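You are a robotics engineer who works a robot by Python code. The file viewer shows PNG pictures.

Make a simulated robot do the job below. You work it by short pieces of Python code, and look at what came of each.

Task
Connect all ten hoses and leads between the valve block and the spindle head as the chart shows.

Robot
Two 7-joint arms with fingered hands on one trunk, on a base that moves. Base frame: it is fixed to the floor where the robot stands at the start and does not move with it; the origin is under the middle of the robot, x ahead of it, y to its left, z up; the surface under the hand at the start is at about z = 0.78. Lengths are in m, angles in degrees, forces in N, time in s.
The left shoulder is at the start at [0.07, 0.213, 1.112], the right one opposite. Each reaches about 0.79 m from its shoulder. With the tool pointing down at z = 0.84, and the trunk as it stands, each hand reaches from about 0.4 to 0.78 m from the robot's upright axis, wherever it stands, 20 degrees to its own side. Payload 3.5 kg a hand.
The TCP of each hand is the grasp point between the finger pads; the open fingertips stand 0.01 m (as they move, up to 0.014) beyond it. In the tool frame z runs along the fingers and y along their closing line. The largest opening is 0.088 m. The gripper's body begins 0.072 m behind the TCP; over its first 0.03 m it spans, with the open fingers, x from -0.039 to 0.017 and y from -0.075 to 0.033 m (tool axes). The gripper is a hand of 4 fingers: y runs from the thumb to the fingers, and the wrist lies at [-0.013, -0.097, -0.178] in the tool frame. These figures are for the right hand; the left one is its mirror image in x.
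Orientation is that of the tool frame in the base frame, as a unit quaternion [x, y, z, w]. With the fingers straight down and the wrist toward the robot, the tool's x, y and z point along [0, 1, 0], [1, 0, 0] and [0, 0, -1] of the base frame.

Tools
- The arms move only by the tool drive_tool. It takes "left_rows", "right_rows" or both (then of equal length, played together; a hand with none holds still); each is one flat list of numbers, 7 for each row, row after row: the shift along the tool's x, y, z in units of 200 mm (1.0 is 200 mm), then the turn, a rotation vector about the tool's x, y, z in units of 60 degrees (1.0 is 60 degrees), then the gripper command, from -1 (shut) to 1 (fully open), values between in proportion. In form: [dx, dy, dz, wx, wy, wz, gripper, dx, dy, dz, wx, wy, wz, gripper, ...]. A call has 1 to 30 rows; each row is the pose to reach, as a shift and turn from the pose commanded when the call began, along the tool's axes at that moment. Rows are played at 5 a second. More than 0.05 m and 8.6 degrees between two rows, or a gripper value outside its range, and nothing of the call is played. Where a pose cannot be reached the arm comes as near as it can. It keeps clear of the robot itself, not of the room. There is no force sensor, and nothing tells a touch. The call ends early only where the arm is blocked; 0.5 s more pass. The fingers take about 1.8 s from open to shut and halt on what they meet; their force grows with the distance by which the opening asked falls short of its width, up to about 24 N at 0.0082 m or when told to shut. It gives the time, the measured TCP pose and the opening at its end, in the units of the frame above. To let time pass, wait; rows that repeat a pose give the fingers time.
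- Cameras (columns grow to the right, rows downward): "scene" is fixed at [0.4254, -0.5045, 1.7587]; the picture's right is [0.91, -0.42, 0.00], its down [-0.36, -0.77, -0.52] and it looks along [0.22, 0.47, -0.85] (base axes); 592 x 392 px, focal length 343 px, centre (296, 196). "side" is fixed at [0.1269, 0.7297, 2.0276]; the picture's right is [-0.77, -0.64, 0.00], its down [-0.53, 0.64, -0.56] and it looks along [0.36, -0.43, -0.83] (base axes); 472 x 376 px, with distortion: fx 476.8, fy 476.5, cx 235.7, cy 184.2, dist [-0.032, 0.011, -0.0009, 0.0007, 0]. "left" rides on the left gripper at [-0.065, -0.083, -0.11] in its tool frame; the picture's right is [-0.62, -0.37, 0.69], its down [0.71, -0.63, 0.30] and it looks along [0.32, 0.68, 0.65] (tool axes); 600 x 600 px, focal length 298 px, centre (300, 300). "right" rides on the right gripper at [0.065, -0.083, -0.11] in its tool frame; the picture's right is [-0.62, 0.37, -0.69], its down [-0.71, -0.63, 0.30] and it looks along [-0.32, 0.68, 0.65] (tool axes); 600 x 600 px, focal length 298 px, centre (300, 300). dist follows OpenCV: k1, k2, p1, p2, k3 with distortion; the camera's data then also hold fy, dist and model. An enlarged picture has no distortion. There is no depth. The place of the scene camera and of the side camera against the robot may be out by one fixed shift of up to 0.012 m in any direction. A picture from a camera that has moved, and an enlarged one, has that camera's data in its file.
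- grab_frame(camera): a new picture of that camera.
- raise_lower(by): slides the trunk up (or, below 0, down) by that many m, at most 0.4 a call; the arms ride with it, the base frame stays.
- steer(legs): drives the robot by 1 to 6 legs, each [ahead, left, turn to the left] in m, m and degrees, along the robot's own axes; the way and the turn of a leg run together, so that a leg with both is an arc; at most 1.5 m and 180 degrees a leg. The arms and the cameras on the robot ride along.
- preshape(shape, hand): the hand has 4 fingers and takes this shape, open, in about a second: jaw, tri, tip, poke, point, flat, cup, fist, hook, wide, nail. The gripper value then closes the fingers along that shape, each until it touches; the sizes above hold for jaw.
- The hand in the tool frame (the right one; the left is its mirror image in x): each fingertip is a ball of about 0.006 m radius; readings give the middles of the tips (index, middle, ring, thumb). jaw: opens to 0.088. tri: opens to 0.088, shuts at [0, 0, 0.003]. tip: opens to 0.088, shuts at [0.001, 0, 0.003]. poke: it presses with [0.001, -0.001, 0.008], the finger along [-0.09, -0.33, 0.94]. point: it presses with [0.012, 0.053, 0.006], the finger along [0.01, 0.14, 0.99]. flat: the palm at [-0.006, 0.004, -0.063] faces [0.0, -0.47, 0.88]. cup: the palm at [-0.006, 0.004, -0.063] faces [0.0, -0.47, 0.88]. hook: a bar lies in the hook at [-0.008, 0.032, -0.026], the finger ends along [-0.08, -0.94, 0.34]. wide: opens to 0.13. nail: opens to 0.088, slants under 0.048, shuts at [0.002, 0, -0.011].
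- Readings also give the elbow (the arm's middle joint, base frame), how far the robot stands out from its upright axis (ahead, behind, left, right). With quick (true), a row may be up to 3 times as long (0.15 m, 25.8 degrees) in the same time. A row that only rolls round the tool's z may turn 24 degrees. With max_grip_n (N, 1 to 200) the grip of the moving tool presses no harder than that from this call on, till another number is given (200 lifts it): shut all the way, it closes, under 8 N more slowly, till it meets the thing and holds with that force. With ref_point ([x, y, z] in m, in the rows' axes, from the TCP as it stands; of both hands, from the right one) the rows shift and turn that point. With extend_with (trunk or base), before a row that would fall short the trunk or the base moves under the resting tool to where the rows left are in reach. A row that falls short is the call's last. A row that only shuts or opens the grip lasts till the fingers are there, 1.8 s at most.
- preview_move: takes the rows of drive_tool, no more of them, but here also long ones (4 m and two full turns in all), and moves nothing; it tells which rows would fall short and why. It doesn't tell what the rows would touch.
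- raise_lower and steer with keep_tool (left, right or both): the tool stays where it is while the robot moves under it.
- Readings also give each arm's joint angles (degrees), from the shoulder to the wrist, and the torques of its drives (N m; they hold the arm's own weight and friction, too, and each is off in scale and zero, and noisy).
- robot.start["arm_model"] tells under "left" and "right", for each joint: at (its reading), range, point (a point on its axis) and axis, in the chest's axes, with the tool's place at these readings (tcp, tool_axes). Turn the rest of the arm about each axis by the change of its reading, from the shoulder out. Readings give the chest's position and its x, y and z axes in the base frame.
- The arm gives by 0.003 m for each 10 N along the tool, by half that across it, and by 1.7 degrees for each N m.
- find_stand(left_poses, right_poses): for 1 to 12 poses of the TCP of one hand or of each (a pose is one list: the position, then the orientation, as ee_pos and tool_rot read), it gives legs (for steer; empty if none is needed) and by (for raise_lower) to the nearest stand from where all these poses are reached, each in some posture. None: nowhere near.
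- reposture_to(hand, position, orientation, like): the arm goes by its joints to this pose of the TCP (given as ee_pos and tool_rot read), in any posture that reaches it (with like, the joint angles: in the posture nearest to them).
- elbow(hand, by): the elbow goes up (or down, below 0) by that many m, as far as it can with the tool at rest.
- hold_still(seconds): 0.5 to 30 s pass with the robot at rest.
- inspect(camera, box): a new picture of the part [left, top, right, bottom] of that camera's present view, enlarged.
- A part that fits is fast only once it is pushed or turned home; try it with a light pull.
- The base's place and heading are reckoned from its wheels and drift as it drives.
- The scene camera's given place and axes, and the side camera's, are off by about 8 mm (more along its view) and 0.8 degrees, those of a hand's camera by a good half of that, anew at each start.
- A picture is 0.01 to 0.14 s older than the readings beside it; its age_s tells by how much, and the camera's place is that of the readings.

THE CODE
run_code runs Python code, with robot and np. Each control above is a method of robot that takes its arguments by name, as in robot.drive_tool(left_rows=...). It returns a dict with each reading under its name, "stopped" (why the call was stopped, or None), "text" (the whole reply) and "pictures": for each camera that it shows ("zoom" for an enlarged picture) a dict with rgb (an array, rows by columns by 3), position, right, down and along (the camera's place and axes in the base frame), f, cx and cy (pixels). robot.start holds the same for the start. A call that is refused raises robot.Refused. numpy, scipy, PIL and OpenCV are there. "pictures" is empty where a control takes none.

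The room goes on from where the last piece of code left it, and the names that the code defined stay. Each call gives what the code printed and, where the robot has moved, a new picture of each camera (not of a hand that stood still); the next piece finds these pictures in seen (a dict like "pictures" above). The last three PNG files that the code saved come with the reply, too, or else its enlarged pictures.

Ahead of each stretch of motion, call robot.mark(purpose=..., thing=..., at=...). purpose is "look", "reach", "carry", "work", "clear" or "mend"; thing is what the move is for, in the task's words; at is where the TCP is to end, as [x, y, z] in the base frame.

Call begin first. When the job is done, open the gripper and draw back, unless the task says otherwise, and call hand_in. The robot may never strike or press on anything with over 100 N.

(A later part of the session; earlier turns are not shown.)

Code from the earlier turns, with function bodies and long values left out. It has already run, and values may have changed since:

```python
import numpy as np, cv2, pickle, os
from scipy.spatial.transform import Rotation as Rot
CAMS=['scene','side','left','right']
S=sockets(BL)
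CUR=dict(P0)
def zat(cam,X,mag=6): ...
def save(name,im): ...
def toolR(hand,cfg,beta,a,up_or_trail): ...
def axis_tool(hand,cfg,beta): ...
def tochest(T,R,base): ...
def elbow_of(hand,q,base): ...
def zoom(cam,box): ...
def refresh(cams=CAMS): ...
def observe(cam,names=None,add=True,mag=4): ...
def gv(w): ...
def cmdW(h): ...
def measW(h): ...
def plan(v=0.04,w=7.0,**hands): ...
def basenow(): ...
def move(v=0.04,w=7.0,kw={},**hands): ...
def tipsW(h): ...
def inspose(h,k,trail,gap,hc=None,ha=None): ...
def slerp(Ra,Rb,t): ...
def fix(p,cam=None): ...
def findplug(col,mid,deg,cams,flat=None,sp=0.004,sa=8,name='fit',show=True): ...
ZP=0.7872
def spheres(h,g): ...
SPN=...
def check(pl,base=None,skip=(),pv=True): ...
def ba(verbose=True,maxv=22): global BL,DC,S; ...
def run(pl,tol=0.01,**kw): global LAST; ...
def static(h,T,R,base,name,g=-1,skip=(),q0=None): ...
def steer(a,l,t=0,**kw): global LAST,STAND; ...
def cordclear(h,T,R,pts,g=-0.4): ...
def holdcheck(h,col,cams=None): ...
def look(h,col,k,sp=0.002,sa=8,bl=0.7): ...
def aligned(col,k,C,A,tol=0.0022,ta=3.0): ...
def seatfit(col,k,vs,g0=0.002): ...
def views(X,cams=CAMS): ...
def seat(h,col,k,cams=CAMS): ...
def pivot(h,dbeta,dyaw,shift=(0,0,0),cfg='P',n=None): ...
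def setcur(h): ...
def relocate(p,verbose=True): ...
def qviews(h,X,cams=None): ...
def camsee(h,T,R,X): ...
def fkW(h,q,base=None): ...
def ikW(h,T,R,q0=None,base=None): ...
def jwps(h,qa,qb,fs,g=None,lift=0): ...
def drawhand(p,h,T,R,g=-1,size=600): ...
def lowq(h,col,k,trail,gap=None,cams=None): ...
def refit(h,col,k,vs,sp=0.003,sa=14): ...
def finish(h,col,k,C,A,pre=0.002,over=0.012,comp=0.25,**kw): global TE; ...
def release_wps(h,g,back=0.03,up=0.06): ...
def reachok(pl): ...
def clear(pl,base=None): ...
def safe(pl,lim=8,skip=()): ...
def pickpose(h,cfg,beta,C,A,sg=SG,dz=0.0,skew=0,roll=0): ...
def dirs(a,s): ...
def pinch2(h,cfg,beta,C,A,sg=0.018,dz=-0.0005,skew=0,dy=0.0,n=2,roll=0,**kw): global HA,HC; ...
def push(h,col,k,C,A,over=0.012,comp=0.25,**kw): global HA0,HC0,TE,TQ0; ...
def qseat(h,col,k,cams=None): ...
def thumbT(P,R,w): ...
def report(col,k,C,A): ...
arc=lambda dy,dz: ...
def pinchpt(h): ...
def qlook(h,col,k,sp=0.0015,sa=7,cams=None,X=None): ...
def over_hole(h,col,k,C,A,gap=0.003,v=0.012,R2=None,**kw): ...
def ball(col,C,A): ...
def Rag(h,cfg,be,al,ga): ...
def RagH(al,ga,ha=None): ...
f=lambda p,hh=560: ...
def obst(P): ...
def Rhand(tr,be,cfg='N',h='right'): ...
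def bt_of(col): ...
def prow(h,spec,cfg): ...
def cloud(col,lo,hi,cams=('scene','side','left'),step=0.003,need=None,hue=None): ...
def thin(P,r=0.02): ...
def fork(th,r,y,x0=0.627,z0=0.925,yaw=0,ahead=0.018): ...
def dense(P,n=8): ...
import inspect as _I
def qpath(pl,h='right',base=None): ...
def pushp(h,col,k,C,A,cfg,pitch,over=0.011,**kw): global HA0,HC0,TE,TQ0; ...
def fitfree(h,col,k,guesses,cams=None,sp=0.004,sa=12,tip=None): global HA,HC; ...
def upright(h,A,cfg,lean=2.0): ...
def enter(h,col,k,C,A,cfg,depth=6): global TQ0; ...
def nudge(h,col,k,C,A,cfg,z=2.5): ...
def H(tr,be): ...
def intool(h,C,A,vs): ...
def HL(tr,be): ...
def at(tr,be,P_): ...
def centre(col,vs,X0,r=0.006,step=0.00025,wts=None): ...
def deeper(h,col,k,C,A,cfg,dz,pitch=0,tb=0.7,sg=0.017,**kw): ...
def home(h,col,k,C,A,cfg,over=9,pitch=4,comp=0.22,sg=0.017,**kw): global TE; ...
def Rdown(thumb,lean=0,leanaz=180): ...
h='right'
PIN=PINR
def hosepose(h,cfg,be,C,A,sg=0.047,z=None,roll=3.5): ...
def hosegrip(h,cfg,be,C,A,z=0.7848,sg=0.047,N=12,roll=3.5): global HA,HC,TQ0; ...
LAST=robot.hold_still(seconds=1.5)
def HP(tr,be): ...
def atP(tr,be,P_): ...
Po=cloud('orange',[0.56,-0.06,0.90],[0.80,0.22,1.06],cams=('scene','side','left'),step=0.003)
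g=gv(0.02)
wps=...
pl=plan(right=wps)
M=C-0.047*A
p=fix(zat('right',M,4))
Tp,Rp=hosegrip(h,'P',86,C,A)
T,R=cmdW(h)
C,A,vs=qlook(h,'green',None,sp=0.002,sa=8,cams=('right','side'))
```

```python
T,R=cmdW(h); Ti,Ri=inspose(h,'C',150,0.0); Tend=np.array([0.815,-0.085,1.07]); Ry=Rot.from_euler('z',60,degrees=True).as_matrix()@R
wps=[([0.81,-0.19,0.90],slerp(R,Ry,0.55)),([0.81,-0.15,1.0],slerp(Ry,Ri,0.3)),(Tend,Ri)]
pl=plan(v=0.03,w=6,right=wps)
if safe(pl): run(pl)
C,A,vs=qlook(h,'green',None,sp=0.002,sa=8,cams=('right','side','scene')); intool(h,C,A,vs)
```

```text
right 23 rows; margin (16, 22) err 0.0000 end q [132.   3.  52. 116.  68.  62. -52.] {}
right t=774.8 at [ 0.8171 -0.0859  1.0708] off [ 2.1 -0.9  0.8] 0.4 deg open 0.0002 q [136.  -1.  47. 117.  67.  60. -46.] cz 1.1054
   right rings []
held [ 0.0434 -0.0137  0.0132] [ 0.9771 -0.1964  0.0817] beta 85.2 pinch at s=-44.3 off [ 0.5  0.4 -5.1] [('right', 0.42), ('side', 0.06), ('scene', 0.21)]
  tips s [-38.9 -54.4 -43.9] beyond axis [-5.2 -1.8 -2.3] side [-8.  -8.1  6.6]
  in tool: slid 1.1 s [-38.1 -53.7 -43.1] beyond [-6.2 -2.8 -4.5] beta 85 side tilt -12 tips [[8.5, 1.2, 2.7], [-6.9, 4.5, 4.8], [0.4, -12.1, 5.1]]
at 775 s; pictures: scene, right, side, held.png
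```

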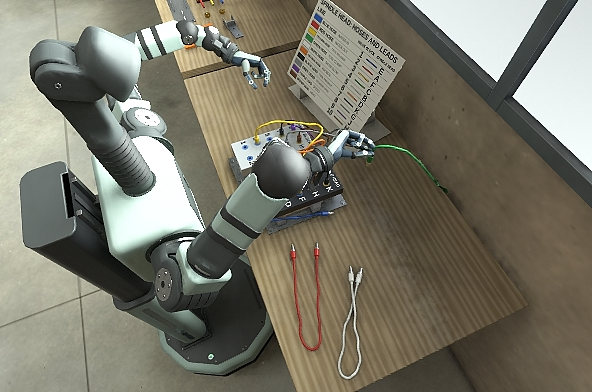

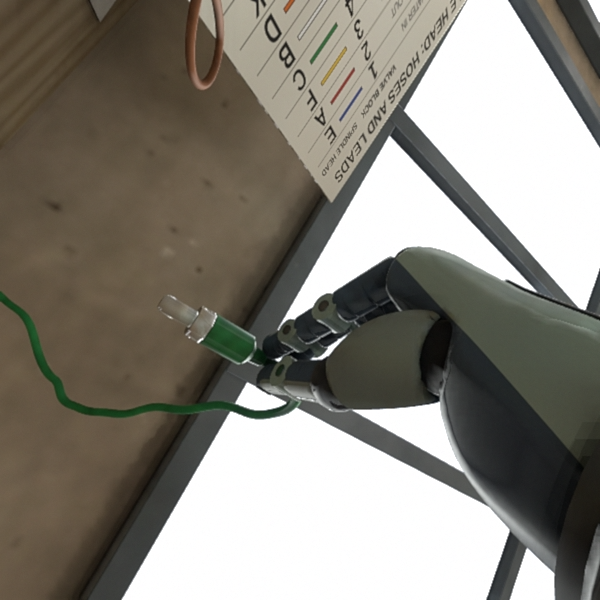

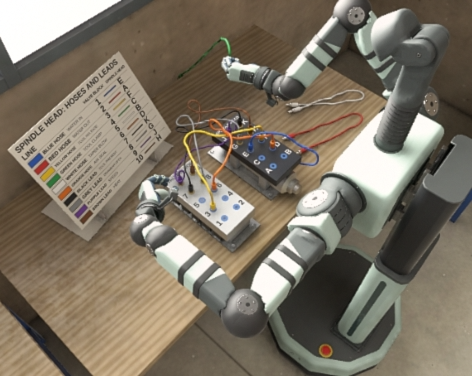

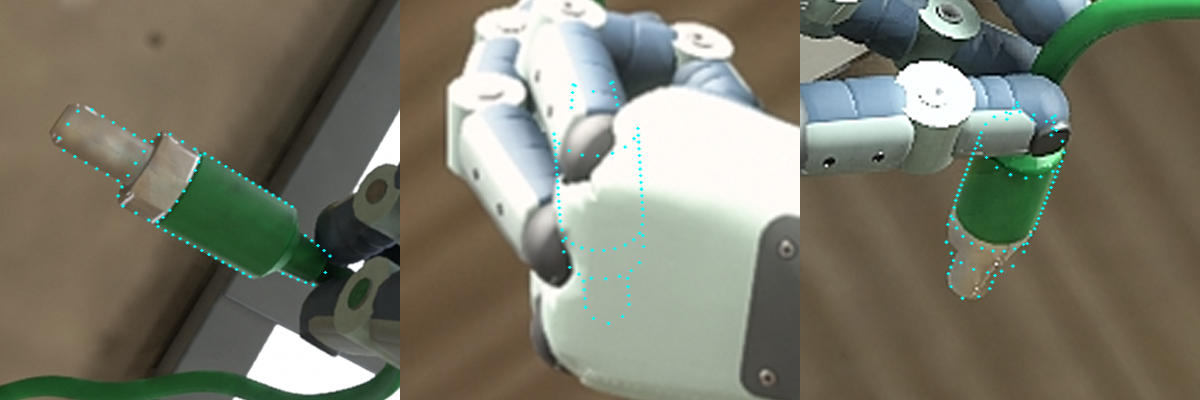

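```python
refresh(CAMS)
Pg=cloud('green',[0.78,-0.3,0.78],[1.2,0.05,1.2],cams=('scene','side'),step=0.003); Pg=thin(Pg,0.025); print(np.round(Pg,3))
```

```text
[[ 0.827 -0.099  1.09 ]
 [ 0.84  -0.11   1.1  ]
 [ 0.858 -0.123  1.097]
 [ 0.883 -0.133  1.085]
 [ 0.898 -0.128  1.071]
 [ 0.902 -0.146  1.068]
 [ 0.912 -0.118  1.049]
 [ 0.914 -0.156  1.053]
 [ 0.92  -0.138  1.043]
 [ 0.925 -0.105  1.03 ]
 [ 0.93  -0.175  1.034]
 [ 0.931 -0.127  1.026]
 [ 0.935 -0.153  1.026]
 [ 0.939 -0.103  1.01 ]
 [ 0.942 -0.081  1.   ]
 [ 0.944 -0.19   1.016]
 [ 0.945 -0.141  1.009]
 [ 0.949 -0.17   1.008]
 [ 0.954 -0.118  0.993]
 [ 0.954 -0.087  0.986]
 [ 0.957 -0.069  0.979]
 [ 0.957 -0.207  0.998]
 [ 0.96  -0.159  0.991]
 [ 0.965 -0.188  0.989]
 [ 0.969 -0.138  0.976]
 [ 0.969 -0.106  0.97 ]
 [ 0.968 -0.077  0.966]
 [ 0.971 -0.06   0.96 ]
 [ 0.972 -0.216  0.98 ]
 [ 0.974 -0.173  0.973]
 [ 0.981 -0.197  0.967]
 [ 0.982 -0.076  0.949]
 [ 0.984 -0.157  0.957]
 [ 0.983 -0.123  0.954]
 [ 0.986 -0.103  0.947]
 [ 0.986 -0.233  0.968]
 [ 0.992 -0.187  0.95 ]
 [ 0.992 -0.054  0.935]
 [ 0.997 -0.22   0.95 ]
 [ 0.999 -0.163  0.936]
 [ 0.998 -0.132  0.934]
 [ 0.998 -0.105  0.931]
 [ 0.999 -0.079  0.927]
 [ 1.005 -0.194  0.932]
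 [ 1.009 -0.063  0.916]
 [ 1.009 -0.224  0.936]
 [ 1.011 -0.15   0.917]
 [ 1.016 -0.181  0.915]
 [ 1.013 -0.118  0.912]
 [ 1.017 -0.092  0.906]
 [ 1.02  -0.215  0.919]
 [ 1.025 -0.075  0.897]
 [ 1.026 -0.165  0.899]
 [ 1.03  -0.199  0.901]
 [ 1.029 -0.135  0.891]
 [ 1.029 -0.108  0.89 ]
 [ 1.037 -0.212  0.896]
 [ 1.039 -0.09   0.879]
 [ 1.039 -0.176  0.882]
 [ 1.044 -0.152  0.873]
 [ 1.045 -0.125  0.87 ]
 [ 1.048 -0.204  0.879]
 [ 1.055 -0.104  0.859]
 [ 1.055 -0.169  0.859]
 [ 1.06  -0.148  0.851]
 [ 1.063 -0.194  0.856]
 [ 1.067 -0.124  0.844]
 [ 1.071 -0.111  0.838]
 [ 1.071 -0.163  0.837]
 [ 1.079 -0.143  0.828]
 [ 1.085 -0.126  0.821]
 [ 1.085 -0.183  0.824]
 [ 1.092 -0.15   0.811]
 [ 1.098 -0.136  0.804]
 [ 1.106 -0.172  0.798]
 [ 1.112 -0.156  0.787]
 [ 1.12  -0.167  0.782]]
at 775 s; pictures: 2444_zoom.png, 2445_zoom.png
```

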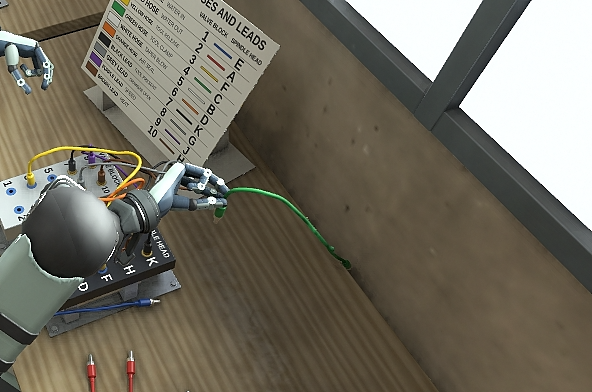

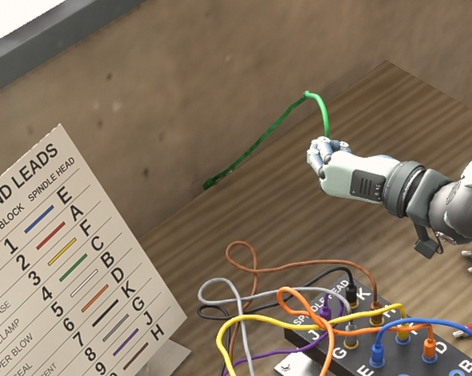

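```python
q=np.array(LAST[h+'_joint angles'])
for tr in (125,135,145):
  for B in ([0.0,0.12],[0.0,0.20],[0.04,0.26]):
    static(h,*inspose(h,'C',tr,0.0),B+[0,1.106],'C %d %s'%(tr,B),q0=q)
print(cmdW('left')[0])
```

```text
C 125 [0.0, 0.12]      [106 -22  25  82  84  39 -13] e 0.077 m 0 {}
C 125 [0.0, 0.2]       [110 -22  15  95  84  41  -2] e 0.046 m 0 {}
C 125 [0.04, 0.26]     [108 -22   4 112  84  39  24] e 0.101 m 0 {}
C 135 [0.0, 0.12]      [109 -22  24  92  84  49  -6] e 0.062 m 0 {'nose': (17, 'cam')}
C 135 [0.0, 0.2]       [110 -22  11 103  84  52   8] e 0.048 m 0 {'nose': (17, 'cam')}
C 135 [0.04, 0.26]     [ 99 -22  -8 122  84  38  50] e 0.221 m 0 {'nose': (17, 'cam')}
C 145 [0.0, 0.12]      [102  12  53 107  49  91 -84] e 0.000 m 24 {'nose': (5, 'cam')}
C 145 [0.0, 0.2]       [113  11  33 113  47  89 -65] e 0.000 m 26 {'nose': (5, 'cam')}
C 145 [0.04, 0.26]     [118  16  23 124  47  96 -58] e 0.000 m 19 {'nose': (5, 'cam')}
[0.6738 0.319  1.0206]
at 775 s; pictures: none, as the robot has not moved
```

```python
q=np.array([102,12,53,107,49,91,-84.])
for tr in (125,135):
  for B in ([0.0,0.15],[0.0,0.22],[0.03,0.22],[0.04,0.28]):
    static(h,*inspose(h,'C',tr,0.0),B+[0,1.106],'C %d %s'%(tr,B),q0=q)
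print([ (j['range']) for j in robot.start['arm_model']['right']['joints']] if 'joints' in robot.start['arm_model']['right'] else robot.start['arm_model']['right'].keys())
```

```text
C 125 [0.0, 0.15]      [  85   18   73   99   31  103 -119] e 0.000 m 12 {}
C 125 [0.0, 0.22]      [  91   28   66  105   35  100 -110] e 0.000 m 15 {}
C 125 [0.03, 0.22]     [  90   31   66  113   31  105 -115] e 0.000 m 10 {}
C 125 [0.04, 0.28]     [  98   38   55  118   34  102 -105] e 0.000 m 13 {}
C 135 [0.0, 0.15]      [  94   20   62  105   37   96 -105] e 0.000 m 19 {'nose': (17, 'cam')}
C 135 [0.0, 0.22]      [104  24  48 111  39  93 -91] e 0.000 m 22 {'nose': (17, 'cam')}
C 135 [0.03, 0.22]     [102  29  51 118  37  99 -97] e 0.000 m 16 {'nose': (17, 'cam')}
C 135 [0.04, 0.28]     [112  29  36 122  41  97 -81] e 0.000 m 18 {'nose': (17, 'cam')}
dict_keys(['at', 'range', 'point', 'axis', 'slides', 'tcp', 'tool_axes'])
at 775 s; pictures: none, as the robot has not moved
```

```python
Ti,Ri=inspose(h,'C',136,0.0); bx,by=0.0,0.195; B=basenow()
Tn=np.array([Ti[0]-0.008+B[0]-bx,Ti[1]+0.008+B[1]-by,1.07])
pl=plan(v=0.03,w=5,right=[(Tn,Ri)])
if safe(pl) and run(pl):
    steer(bx-B[0],by-B[1])
    for c in ('right','left'): observe(c)
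    ba(); print(basenow())
    C,A,vs=qlook(h,'green',None,sp=0.002,sa=8,cams=('right','left','scene')); intool(h,C,A,vs); report('green','C',C,A)
```

```text
right 4 rows; margin (3, 3) err 0.0000 end q [136. -10.  32. 115.  81.  54. -21.] {}
right t=776.5 at [ 0.8216 -0.1764  1.0701] off [ 0.9 -1.7  0.1] 0.2 deg open 0.0002 q [136. -11.  32. 116.  82.  54. -18.] cz 1.1052
None [-0.0028, 0.1888, 0.3]
right 
left 1(-1.8,-0.0) 2(-1.8,0.1) 4(-1.9,0.2) 5(-2.0,0.1) A(-1.9,0.7) B(-1.9,1.0) C(-2.0,0.8)
ba: rms 0.17 valve shift [-0.  0.  0.] z 0.8601126045657055 odo [ 2.59  3.5  -0.43] left [0.6 1.9 2.1]| right [ 1.5 -2.1  3.6] last [-0.04 -0.04 -0.01  0.04  0.02 -0.02]
[-0.0033, 0.1904, 0.3, 1.1064]
   right rings []
   left rings []
held [ 0.0434 -0.0118  0.0109] [ 0.9878 -0.1273  0.0897] beta 84.8 pinch at s=-43.9 off [ 0.4  1.1 -2.5] [('right', 0.21), ('left', 0.52), ('scene', 0.36)]
  tips s [-38.4 -53.2 -43.9] beyond axis [-5.8 -2.2 -2.9] side [-7.7 -7.2  6.5]
  in tool: slid 7.1 s [-33.8 -48.6 -39.3] beyond [-9.4 -6.  -7.7] beta 85 side tilt -7 tips [[7.9, 1.3, 2.7], [-7.1, 2.7, 4.9], [0.4, -12.1, 5.1]]
  ball [-6.  10.8] bottom 112.1 lean 4.3
at 779 s; pictures: scene, right, left, side, held.png
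```

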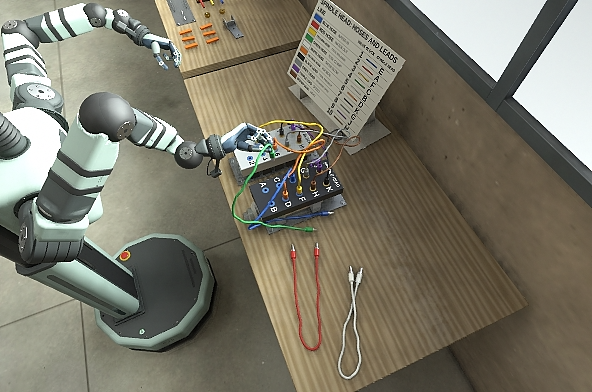

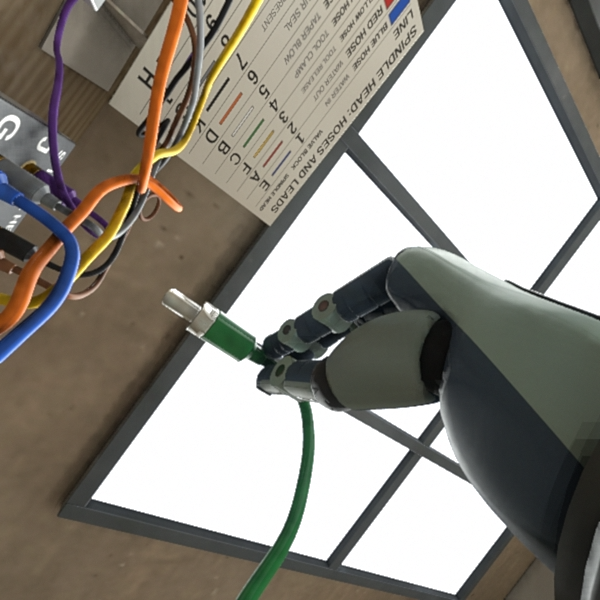

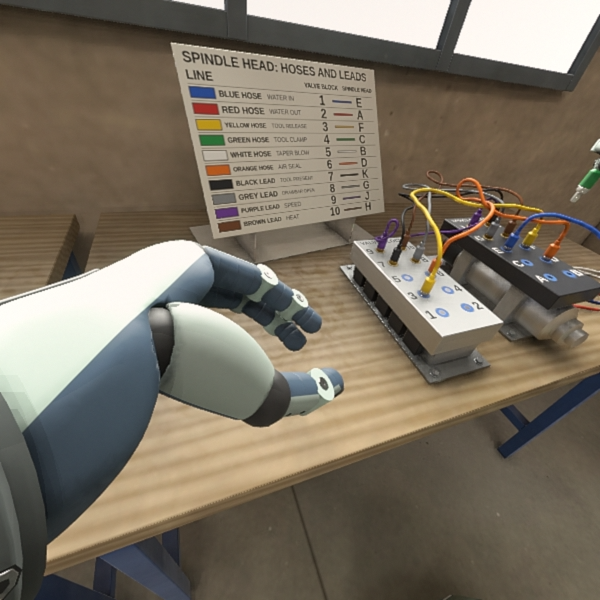

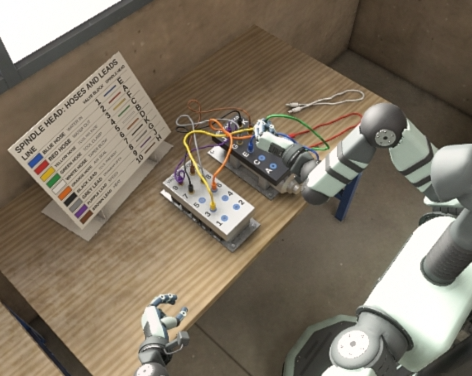

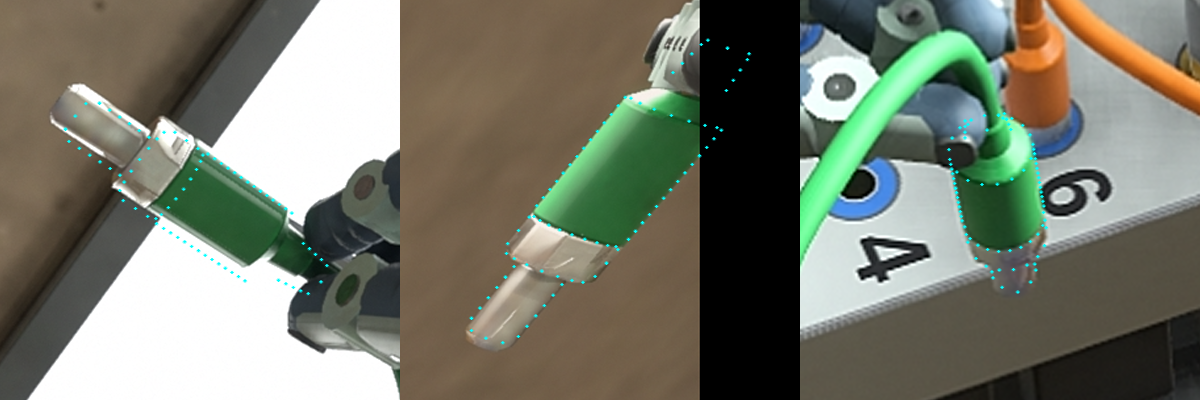

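```python
T,R=cmdW(h); R2=upright(h,A,'P',lean=0.5); bt=(ball('green',C,A)-T)@R
Tn=S['C']+[-0.003,0.003,0.004+0.02]-R2@bt
Tl,Rl=cmdW('left')
pl=plan(v=0.025,w=4,right=[(Tn,R2)],left=[([0.475,0.44,1.02],Rl)])
if safe(pl): run(pl)
C,A,vs=qlook(h,'green','C',sp=0.002,sa=8); report('green','C',C,A)
```

```text
right 5 rows; margin (0, 1) err 0.0006 end q [120. -20.  20. 108.  84.  55.  -8.] {}
left 5 rows; margin (22, 0) err 0.0000 end q [ 78.  86. 111. 114.  37. -21. -30.] {}
right hand would fall short: row 4, 5 (row 4: the arm would meet the robot's body; short by 0.019 m and 1.0 degrees; another posture of the arm reaches the last pose; with extend_with the robot looks for a place from which the rows are in reach)
   right rings []
   left rings ['B', 'C'][ 0.02  0.01  0.01 -0.    0.   -0.01]
held [ 0.0437 -0.0115  0.0103] [ 0.9922 -0.1119  0.0543] beta 86.9 pinch at s=-44.0 off [ 0.4  1.6 -3.5] [('right', 0.22), ('left', 0.39), ('scene', 0.35)]
  tip - socket [ -6.3  12.  114. ] shoulder - socket [ -6.9  10.8 128. ] tilt [2.4 4.9]
  tips s [-38.2 -53.1 -44. ] beyond axis [-6.6 -3.6 -3.9] side [-8.  -7.7  6.1]
  ball [-6.4 11.8] bottom 111.9 lean 5.5
at 779 s; pictures: scene, side, held.png
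```

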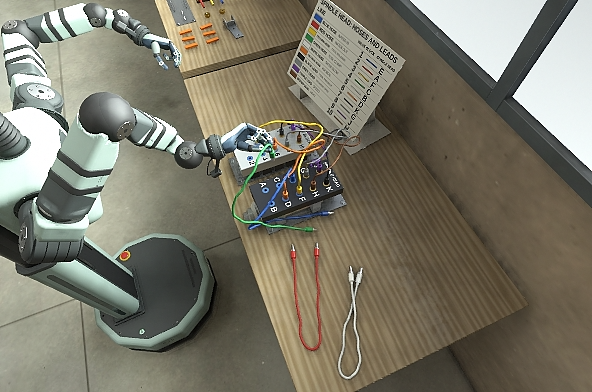

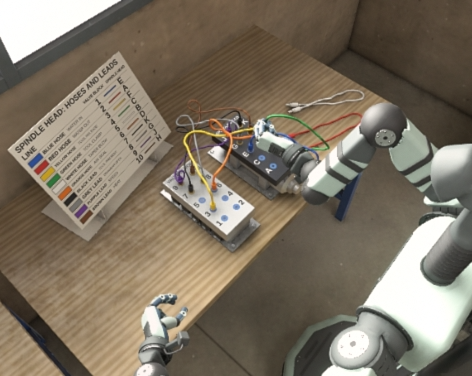

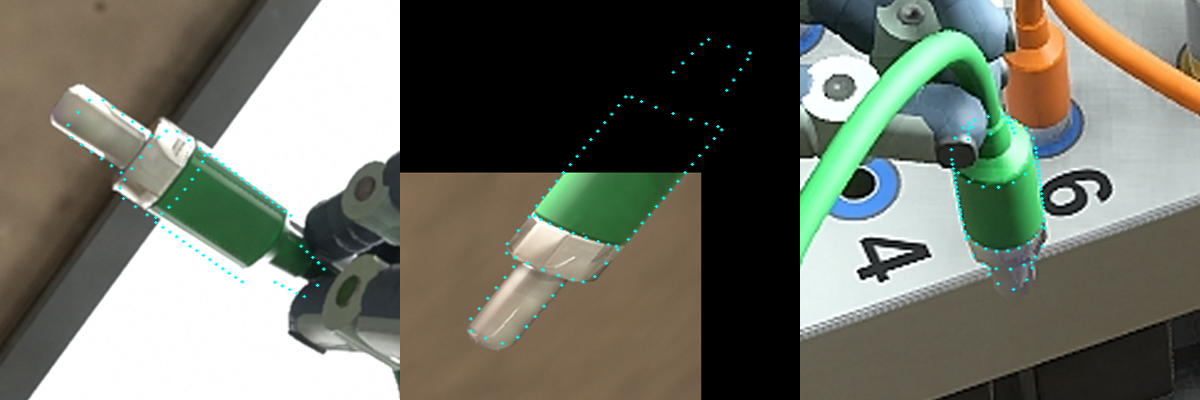

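```python
print(LAST['right_elbow'] if 'right_elbow' in LAST else [k for k in LAST if 'elbow' in k])
for tr in (144,150,156,162):
    Ta,Ra=inspose(h,'C',tr,0.04); Tb,Rb=inspose(h,'C',tr,-0.012)
    pl=plan(v=0.025,w=4,right=[(Ta,Ra),(Tb,Rb)]); print(tr); check(pl)
```

```text
[0.2862, 0.047, 1.2971]
144
right 7 rows; margin (0, 2) err 0.0084 end q [109.  10.  37. 109.  57.  87. -64.] {'spindle': (16.3, 'tbase', 6), 'pE': (32.3, 'itip', 6), 'nose': (2.9, 'cam', 6)}
right hand would fall short: row 5, 6, 7 (row 5: the arm would meet the robot's body; short by 0.023 m and 0.0 degrees; another posture of the arm reaches the last pose; with extend_with the robot looks for a place from which the rows are in reach)
150
right 7 rows; margin (4, 0) err 0.0000 end q [116.  -2.  21. 112.  49.  86. -52.] {'spindle': (16.3, 'tbase', 6), 'pE': (34.0, 'itip', 6), 'nose': (2.7, 'cam', 6)}
every row is in reach
156
right 9 rows; margin (3, 5) err 0.0000 end q [118. -14.   6. 114.  37.  87. -45.] {'spindle': (16.3, 'tbase', 8), 'nose': (0.8, 'cam', 8)}
every row is in reach
162
right 10 rows; margin (0, 5) err 0.0526 end q [114. -20.  -2. 113.  49.  91. -24.] {'spindle': (16.3, 'tbase', 9), 'nose': (-2.8, 'cam', 9)}
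right hand would fall short: row 6, 8, 9, 10 (row 6: the arm would meet the robot's body; short by 0.018 m and 4.0 degrees; another posture of the arm reaches the last pose; with extend_with the robot looks for a place from which the rows are in reach)
at 779 s; pictures: scene, side
```

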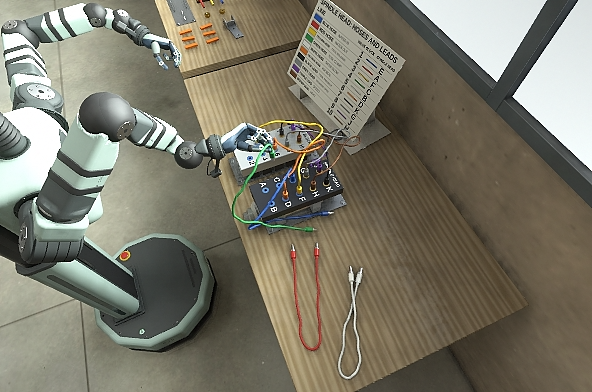

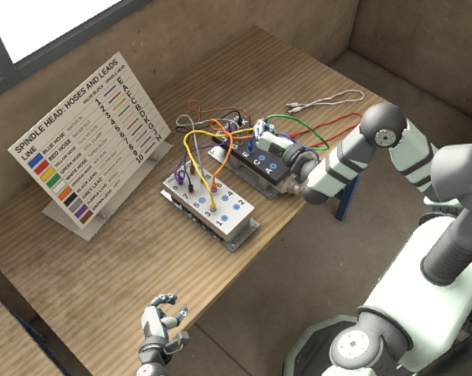

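```python
steer(0.0,-0.095,keep_tool='right')
for c in ('right','left'): observe(c)
ba(); print(basenow(),LAST['right_joint angles'])
Ta,Ra=inspose(h,'C',146,0.04); Tb,Rb=inspose(h,'C',146,-0.012)
check(plan(v=0.025,w=4,right=[(Ta,Ra),(Tb,Rb)]))
pl=plan(v=0.025,w=4,right=[(Ta+[-0.003,0.003,0],Ra)])
if safe(pl): run(pl)
C,A,vs=qlook(h,'green','C',sp=0.003,sa=8); report('green','C',C,A)
```

```text
None [0.0011, 0.1437, 0.6]
right 
left 1(1.1,-0.8) 2(1.1,-1.0) 4(1.2,-0.9) 5(1.3,-0.7) A(1.4,-1.9) B(1.4,-2.1) C(1.6,-1.9)
ba: rms 0.17 valve shift [0. 0. 0.] z 0.8601165999009446 odo [ 1.76  3.65 -0.47] left [0.6 1.9 2.1]| right [ 1.6 -2.1  3.6] last [-0.03  0.24  0.19 -0.04 -0.03  0.03]
[-0.0022, 0.1448, 0.6, 1.1057] [135.6, -16.5, 36.6, 110.6, 83.5, 47.6, -19.8]
right 7 rows; margin (0, 2) err 0.0345 end q [105.   8.  45. 106.  63.  88. -65.] {'spindle': (16.3, 'tbase', 6), 'pE': (32.9, 'itip', 5), 'nose': (3.0, 'cam', 6)}
right hand would fall short: row 5, 6, 7 (row 5: the arm would meet the robot's body; short by 0.017 m and 0.0 degrees; another posture of the arm reaches the last pose; with extend_with the robot looks for a place from which the rows are in reach)
right 5 rows; margin (0, 2) err 0.0049 end q [120. -18.  25. 109.  84.  65. -14.] {'nose': (34.4, 'cam', 4)}
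right hand would fall short: row 3, 4, 5 (row 3: the arm would meet the robot's body; short by 0.007 m and 1.0 degrees; another posture of the arm reaches the last pose; with extend_with the robot looks for a place from which the rows are in reach)
   right rings []
   left rings ['B', 'C'][ 0.04  0.    0.03 -0.   -0.   -0.01]
held [ 0.0441 -0.0112  0.011 ] [ 0.9922 -0.1145  0.0496] beta 87.1 pinch at s=-44.4 off [ 0.3  1.1 -4.3] [('right', 0.23), ('left', 0.36), ('scene', 0.36)]
  tip - socket [ -6.7  12.2 114.2] shoulder - socket [ -7.2  11.  128.1] tilt [2.3 4.9]
  tips s [-38.4 -53.4 -44.2] beyond axis [-7.3 -4.4 -4.6] side [-7.4 -7.   6.8]
  ball [-6.7 12. ] bottom 112.1 lean 5.4
at 781 s; pictures: scene, left, side, held.png
```

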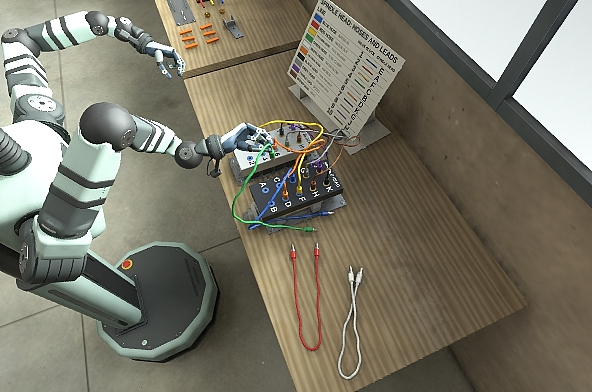

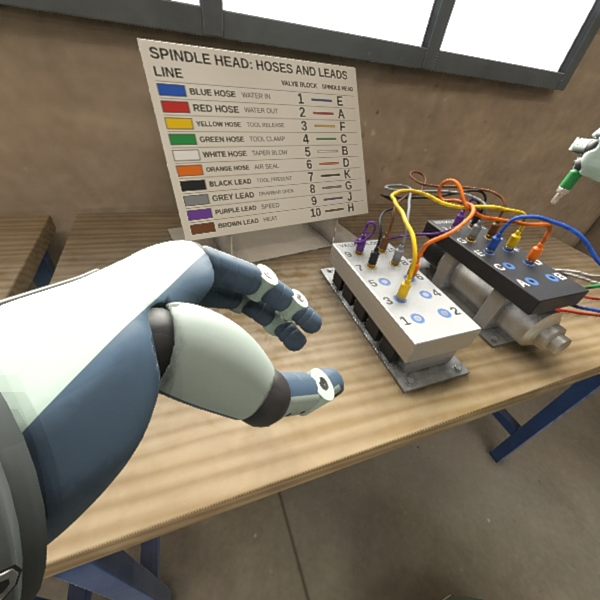

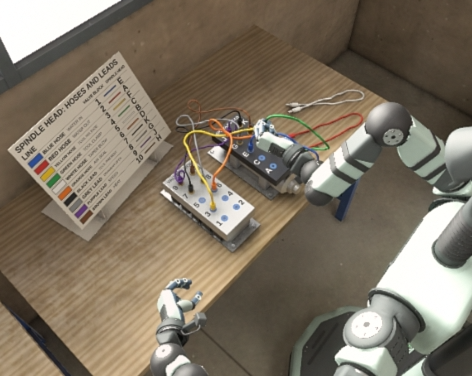

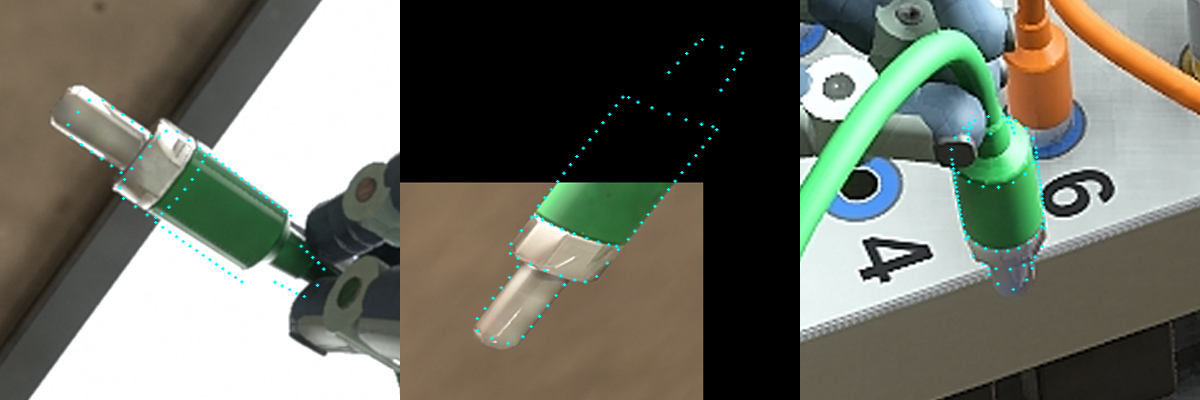

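```python
T,R=cmdW(h); print(LAST['right_elbow'], robot.start['arm_model']['right']['range'])
for tr in (150,154,158,162):
  for hi in (0.12,):
    Ta,Ra=inspose(h,'C',tr,hi); Tb,Rb=inspose(h,'C',tr,-0.012)
    pl=plan(v=0.02,w=4,right=[(Ta,Ra),(Tb,Rb)]); print(tr); check(pl)
q=np.array(LAST[h+'_joint angles'])
for q0 in ([110,15,55,112,50,80,-85.],[100,25,65,110,40,90,-100.]):
    qq=static(h,T,R,basenow(),'here',q0=np.array(q0)); print(elbow_of(h,qq,basenow()))
```

```text
[0.2803, 0.0329, 1.2893] [[-66.0, 170.0], [-23.0, 147.0], [-147.0, 147.0], [2.0, 144.0], [-84.0, 84.0], [-115.0, 115.0], [-172.0, 172.0]]
150
right 12 rows; margin (3, 0) err 0.0000 end q [113.   3.  31. 111.  39.  86. -74.] {'spindle': (16.3, 'tbase', 11), 'pE': (34.9, 'itip', 11), 'nose': (3.2, 'cam', 11)}
every row is in reach
154
right 13 rows; margin (3, 0) err 0.0000 end q [119.  -5.  16. 113.  14.  85. -81.] {'spindle': (16.3, 'tbase', 12), 'nose': (2.2, 'cam', 12)}
every row is in reach
158
right 14 rows; margin (3, 0) err 0.0000 end q [ 120.  -16.   -4.  113.  -28.   86. -100.] {'spindle': (16.3, 'tbase', 13), 'nose': (0.3, 'cam', 13)}
every row is in reach
162
right 15 rows; margin (0, 12) err 0.0422 end q [ 115.  -22.  -21.  112.  -52.   88. -105.] {'spindle': (16.3, 'tbase', 14), 'nose': (-2.2, 'cam', 14)}
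right hand would fall short: row 14, 15 (row 14: joint 5, 7 at its end (1 is at the shoulder); short by 0.023 m and 0.0 degrees; another posture of the arm reaches the last pose; with extend_with the robot looks for a place from which the rows are in reach)
here                   [  88   29   96  114   43   94 -130] e 0.000 m 21 {}
[ 0.3408 -0.1814  1.1   ]
here                   [  90   29   93  115   37   94 -134] e 0.000 m 21 {}
[ 0.3395 -0.1845  1.1063]
at 781 s; pictures: scene, side
```

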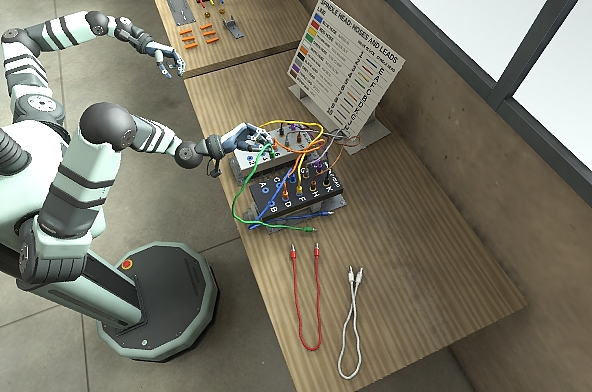

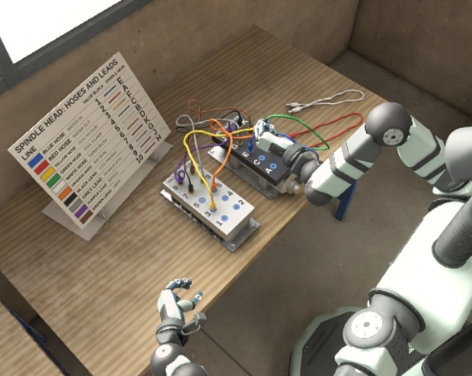

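```python
Ta,Ra=inspose(h,'C',151,0.12); Tb,Rb=inspose(h,'C',151,0.036); Tl,Rl=cmdW('left')
pl=plan(v=0.02,w=4,right=[(Ta+[-0.004,0.004,0],Ra),(Tb+[-0.003,0.003,0],Rb)],left=[([0.475,0.44,1.02],Rl)])
if safe(pl): 
    robot.mark(purpose='carry',thing='green hose plug to socket C',at=[float(x) for x in Tb]); run(pl)
C,A,vs=qlook(h,'green','C',sp=0.003,sa=8); report('green','C',C,A)
```

```text
right 10 rows; margin (3, 0) err 0.0000 end q [121.   6.  34. 116.  42.  82. -73.] {'nose': (30.6, 'cam', 9)}
left 10 rows; margin (22, 0) err 0.0000 end q [ 86.  88. 103. 107.  39. -29. -35.] {}
right t=784.6 at [0.5923 0.0349 0.9786] off [-1.6 -1.2  1. ] 0.4 deg open 0.0002 q [116.   2.  39. 114.  77.  82. -41.] cz 1.1061
left t=784.6 at [0.4751 0.4394 1.0203] off [ 0.1 -0.6  0.3] 0.3 deg open 0.0215 q [ 58.  89. 132. 108.  40. -28. -36.] cz 1.1061
   right rings []
   left rings ['A', 'B', 'C'][-0.12  0.13 -0.28 -0.03  0.1   0.02]
held [ 0.0441 -0.0077  0.013 ] [ 0.9871 -0.0703  0.1437] beta 81.7 pinch at s=-44.4 off [ 0.3 -0.4 -1.9] [('right', 0.42), ('left', 0.06), ('scene', 0.05)]
  tip - socket [ 1.9  5.  22.3] shoulder - socket [ 0.5  5.1 36.2] tilt [ 5.9 -0.4]
  tips s [-38.4 -53.6 -45.1] beyond axis [-4.8 -1.2 -2.2] side [-5.2 -4.9  9.3]
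  ball [1.7 5.1] bottom 20.2 lean 6.0
at 786 s; pictures: scene, right, left, side, held.png
```

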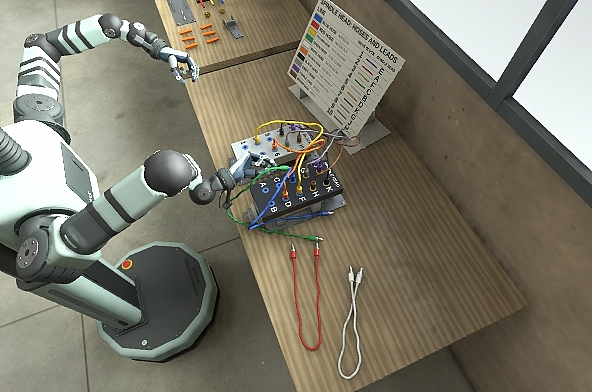

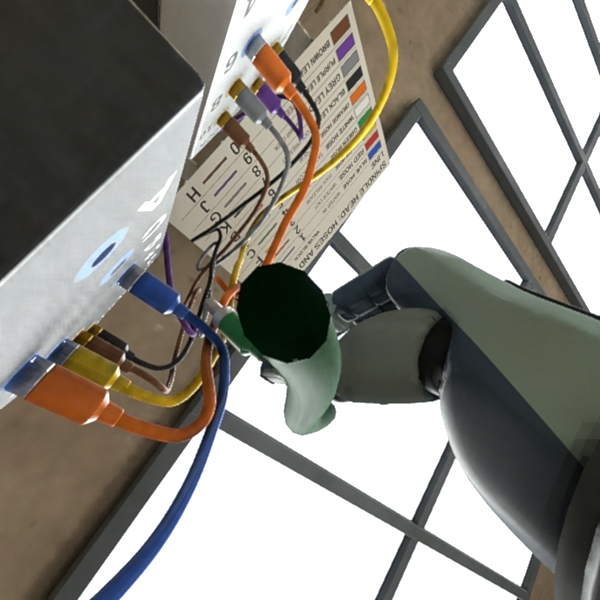

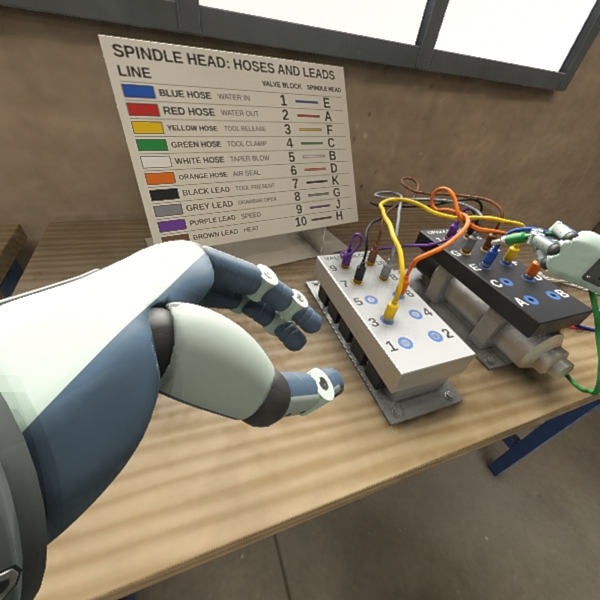

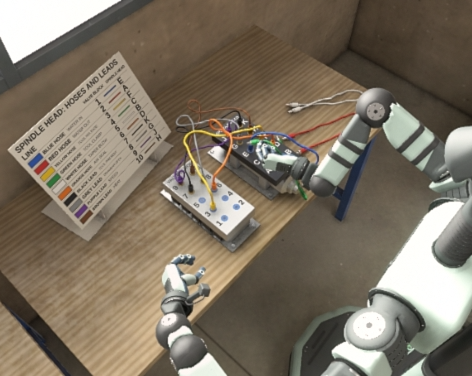

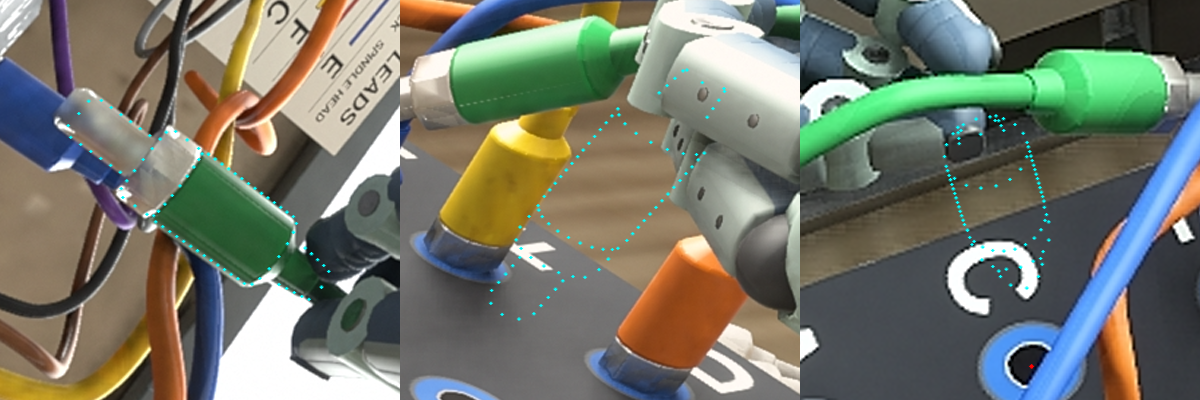

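```python
refresh(CAMS)
print(np.round(np.array(LAST[h+'_fingertips'])[[0,1,3]]*1000,1).tolist())
save('a',np.hstack([cv2.resize(zoom('scene',[200,130,340,270])['rgb'],(700,700)),cv2.resize(zoom('side',[220,110,340,230])['rgb'],(700,700))]))
save('b',np.hstack([zoom('left',[420,200,600,420])['rgb'],CUR['right']['rgb']]))
```

```text
[[8.4, 1.9, 3.6], [-7.1, 2.7, 4.9], [0.4, -12.1, 5.1]]
at 786 s; pictures: a.png, b.png
```

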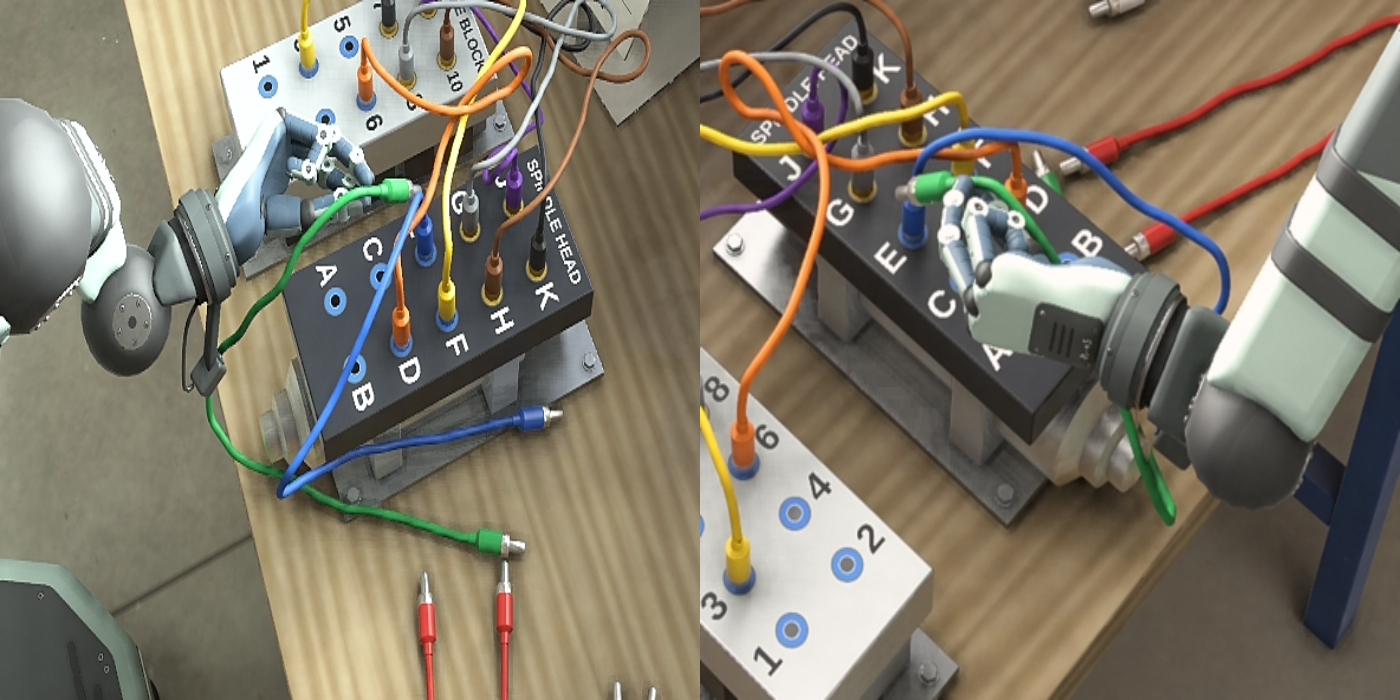

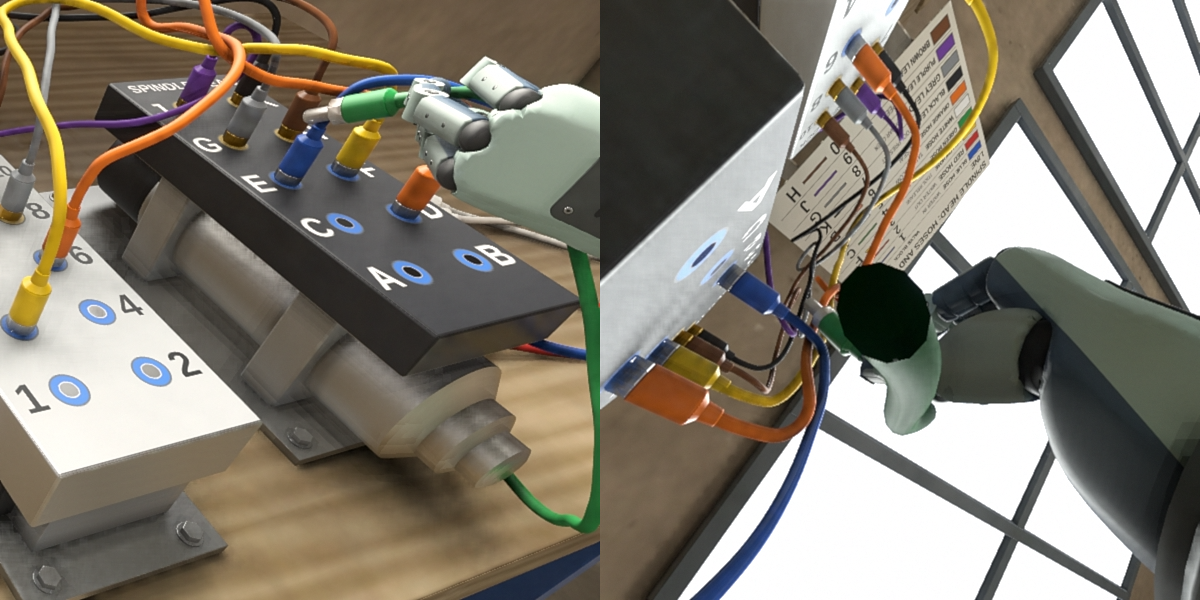

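```python
LAST=robot.hold_still(seconds=0.5); refresh(CAMS)
print(np.round(np.array(LAST[h+'_fingertips'])[[0,1,3]]*1000,1).tolist())
Pg=cloud('green',[0.55,-0.03,0.93],[0.68,0.09,1.03],cams=('scene','side','left'),step=0.002); print(np.round(thin(Pg,0.012),3))
Tm,Rm=measW(h); print(Tm+np.array(LAST[h+'_fingertips'])@Rm.T)
save('b',np.hstack([zoom('left',[420,200,600,420])['rgb'],CUR['right']['rgb']]))
```

```text
[[5.5, -1.1, 0.8], [-4.6, 3.1, 5.3], [0.4, -7.5, 3.4]]
[[0.589 0.027 0.985]
 [0.595 0.026 0.984]
 [0.616 0.032 0.967]
 [0.621 0.026 0.962]
 [0.623 0.035 0.958]
 [0.63  0.03  0.954]
 [0.63  0.038 0.955]
 [0.634 0.033 0.962]
 [0.634 0.03  0.948]]
[[0.5925 0.0345 0.9732]
 [0.5984 0.0347 0.9834]
 [0.5424 0.0576 1.0021]
 [0.5916 0.0271 0.9774]]
at 787 s; pictures: scene, side, b.png
```

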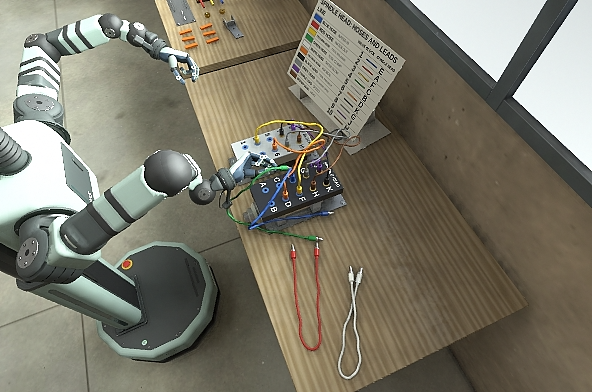

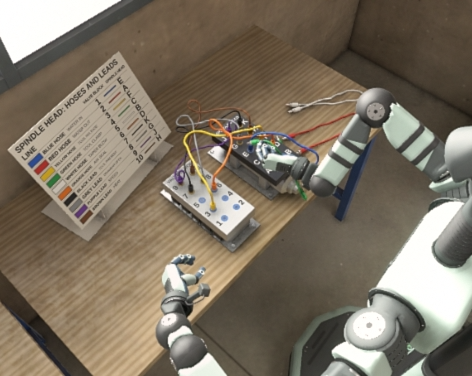

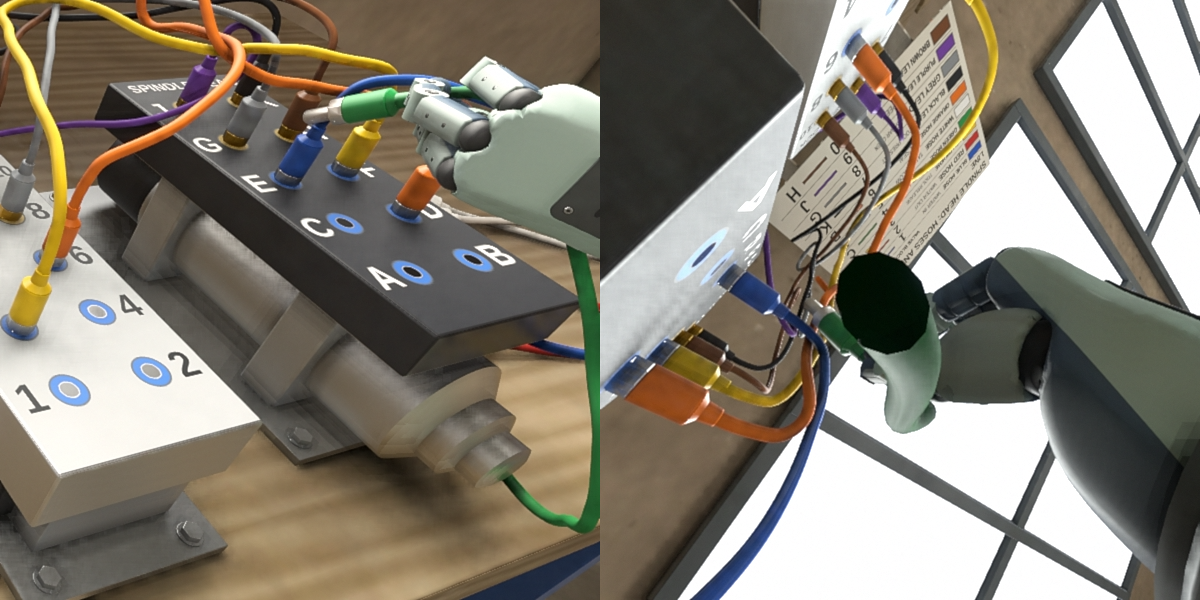

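```python
C,A=findplug('green',[0.625,0.032,0.96],[0.7,0.1,-0.7],('left','scene','side'),sp=0.005,sa=12)
Pb=cloud('blue',[0.58,-0.08,0.93],[0.70,0.05,1.02],cams=('scene','side','left'),step=0.002); print(np.round(thin(Pb,0.015),3))
Po=cloud('orange',[0.56,-0.06,0.92],[0.80,0.22,1.06],cams=('scene','side','left'),step=0.003)
Py=cloud('yellow',[0.58,-0.06,0.90],[0.82,0.26,1.06],cams=('scene','side','left'),step=0.003)
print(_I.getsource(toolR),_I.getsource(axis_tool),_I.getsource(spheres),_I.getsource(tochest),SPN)
```

```text
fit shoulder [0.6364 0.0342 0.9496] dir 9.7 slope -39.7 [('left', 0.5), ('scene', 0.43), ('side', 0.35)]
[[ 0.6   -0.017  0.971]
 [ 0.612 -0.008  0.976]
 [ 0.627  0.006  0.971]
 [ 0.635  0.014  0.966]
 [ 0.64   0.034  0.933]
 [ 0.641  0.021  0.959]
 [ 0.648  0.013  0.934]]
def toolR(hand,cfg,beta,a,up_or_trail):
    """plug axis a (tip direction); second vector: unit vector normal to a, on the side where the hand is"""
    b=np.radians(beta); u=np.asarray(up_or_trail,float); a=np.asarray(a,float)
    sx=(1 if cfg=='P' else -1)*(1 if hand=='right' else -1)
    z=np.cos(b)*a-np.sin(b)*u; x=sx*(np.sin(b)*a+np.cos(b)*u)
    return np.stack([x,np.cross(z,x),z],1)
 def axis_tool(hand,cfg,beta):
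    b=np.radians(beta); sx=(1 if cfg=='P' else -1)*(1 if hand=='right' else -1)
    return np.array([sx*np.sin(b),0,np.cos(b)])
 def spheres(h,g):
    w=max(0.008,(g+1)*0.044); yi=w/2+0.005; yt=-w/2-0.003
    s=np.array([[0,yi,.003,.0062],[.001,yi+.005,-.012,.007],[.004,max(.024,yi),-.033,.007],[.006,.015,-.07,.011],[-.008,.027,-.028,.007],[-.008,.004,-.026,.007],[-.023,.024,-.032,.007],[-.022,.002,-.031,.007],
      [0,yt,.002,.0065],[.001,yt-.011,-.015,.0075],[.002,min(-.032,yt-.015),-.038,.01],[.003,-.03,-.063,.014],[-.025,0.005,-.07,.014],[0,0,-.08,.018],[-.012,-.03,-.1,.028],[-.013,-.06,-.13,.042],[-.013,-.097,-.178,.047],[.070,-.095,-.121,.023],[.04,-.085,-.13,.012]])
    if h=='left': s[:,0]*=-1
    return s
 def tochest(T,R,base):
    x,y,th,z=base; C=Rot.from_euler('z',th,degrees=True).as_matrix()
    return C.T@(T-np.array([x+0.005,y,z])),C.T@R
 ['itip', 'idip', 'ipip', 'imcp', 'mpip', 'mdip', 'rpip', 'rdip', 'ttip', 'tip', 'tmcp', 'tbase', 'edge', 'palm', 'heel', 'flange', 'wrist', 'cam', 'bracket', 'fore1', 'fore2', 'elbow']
at 787 s; pictures: fit.png
```

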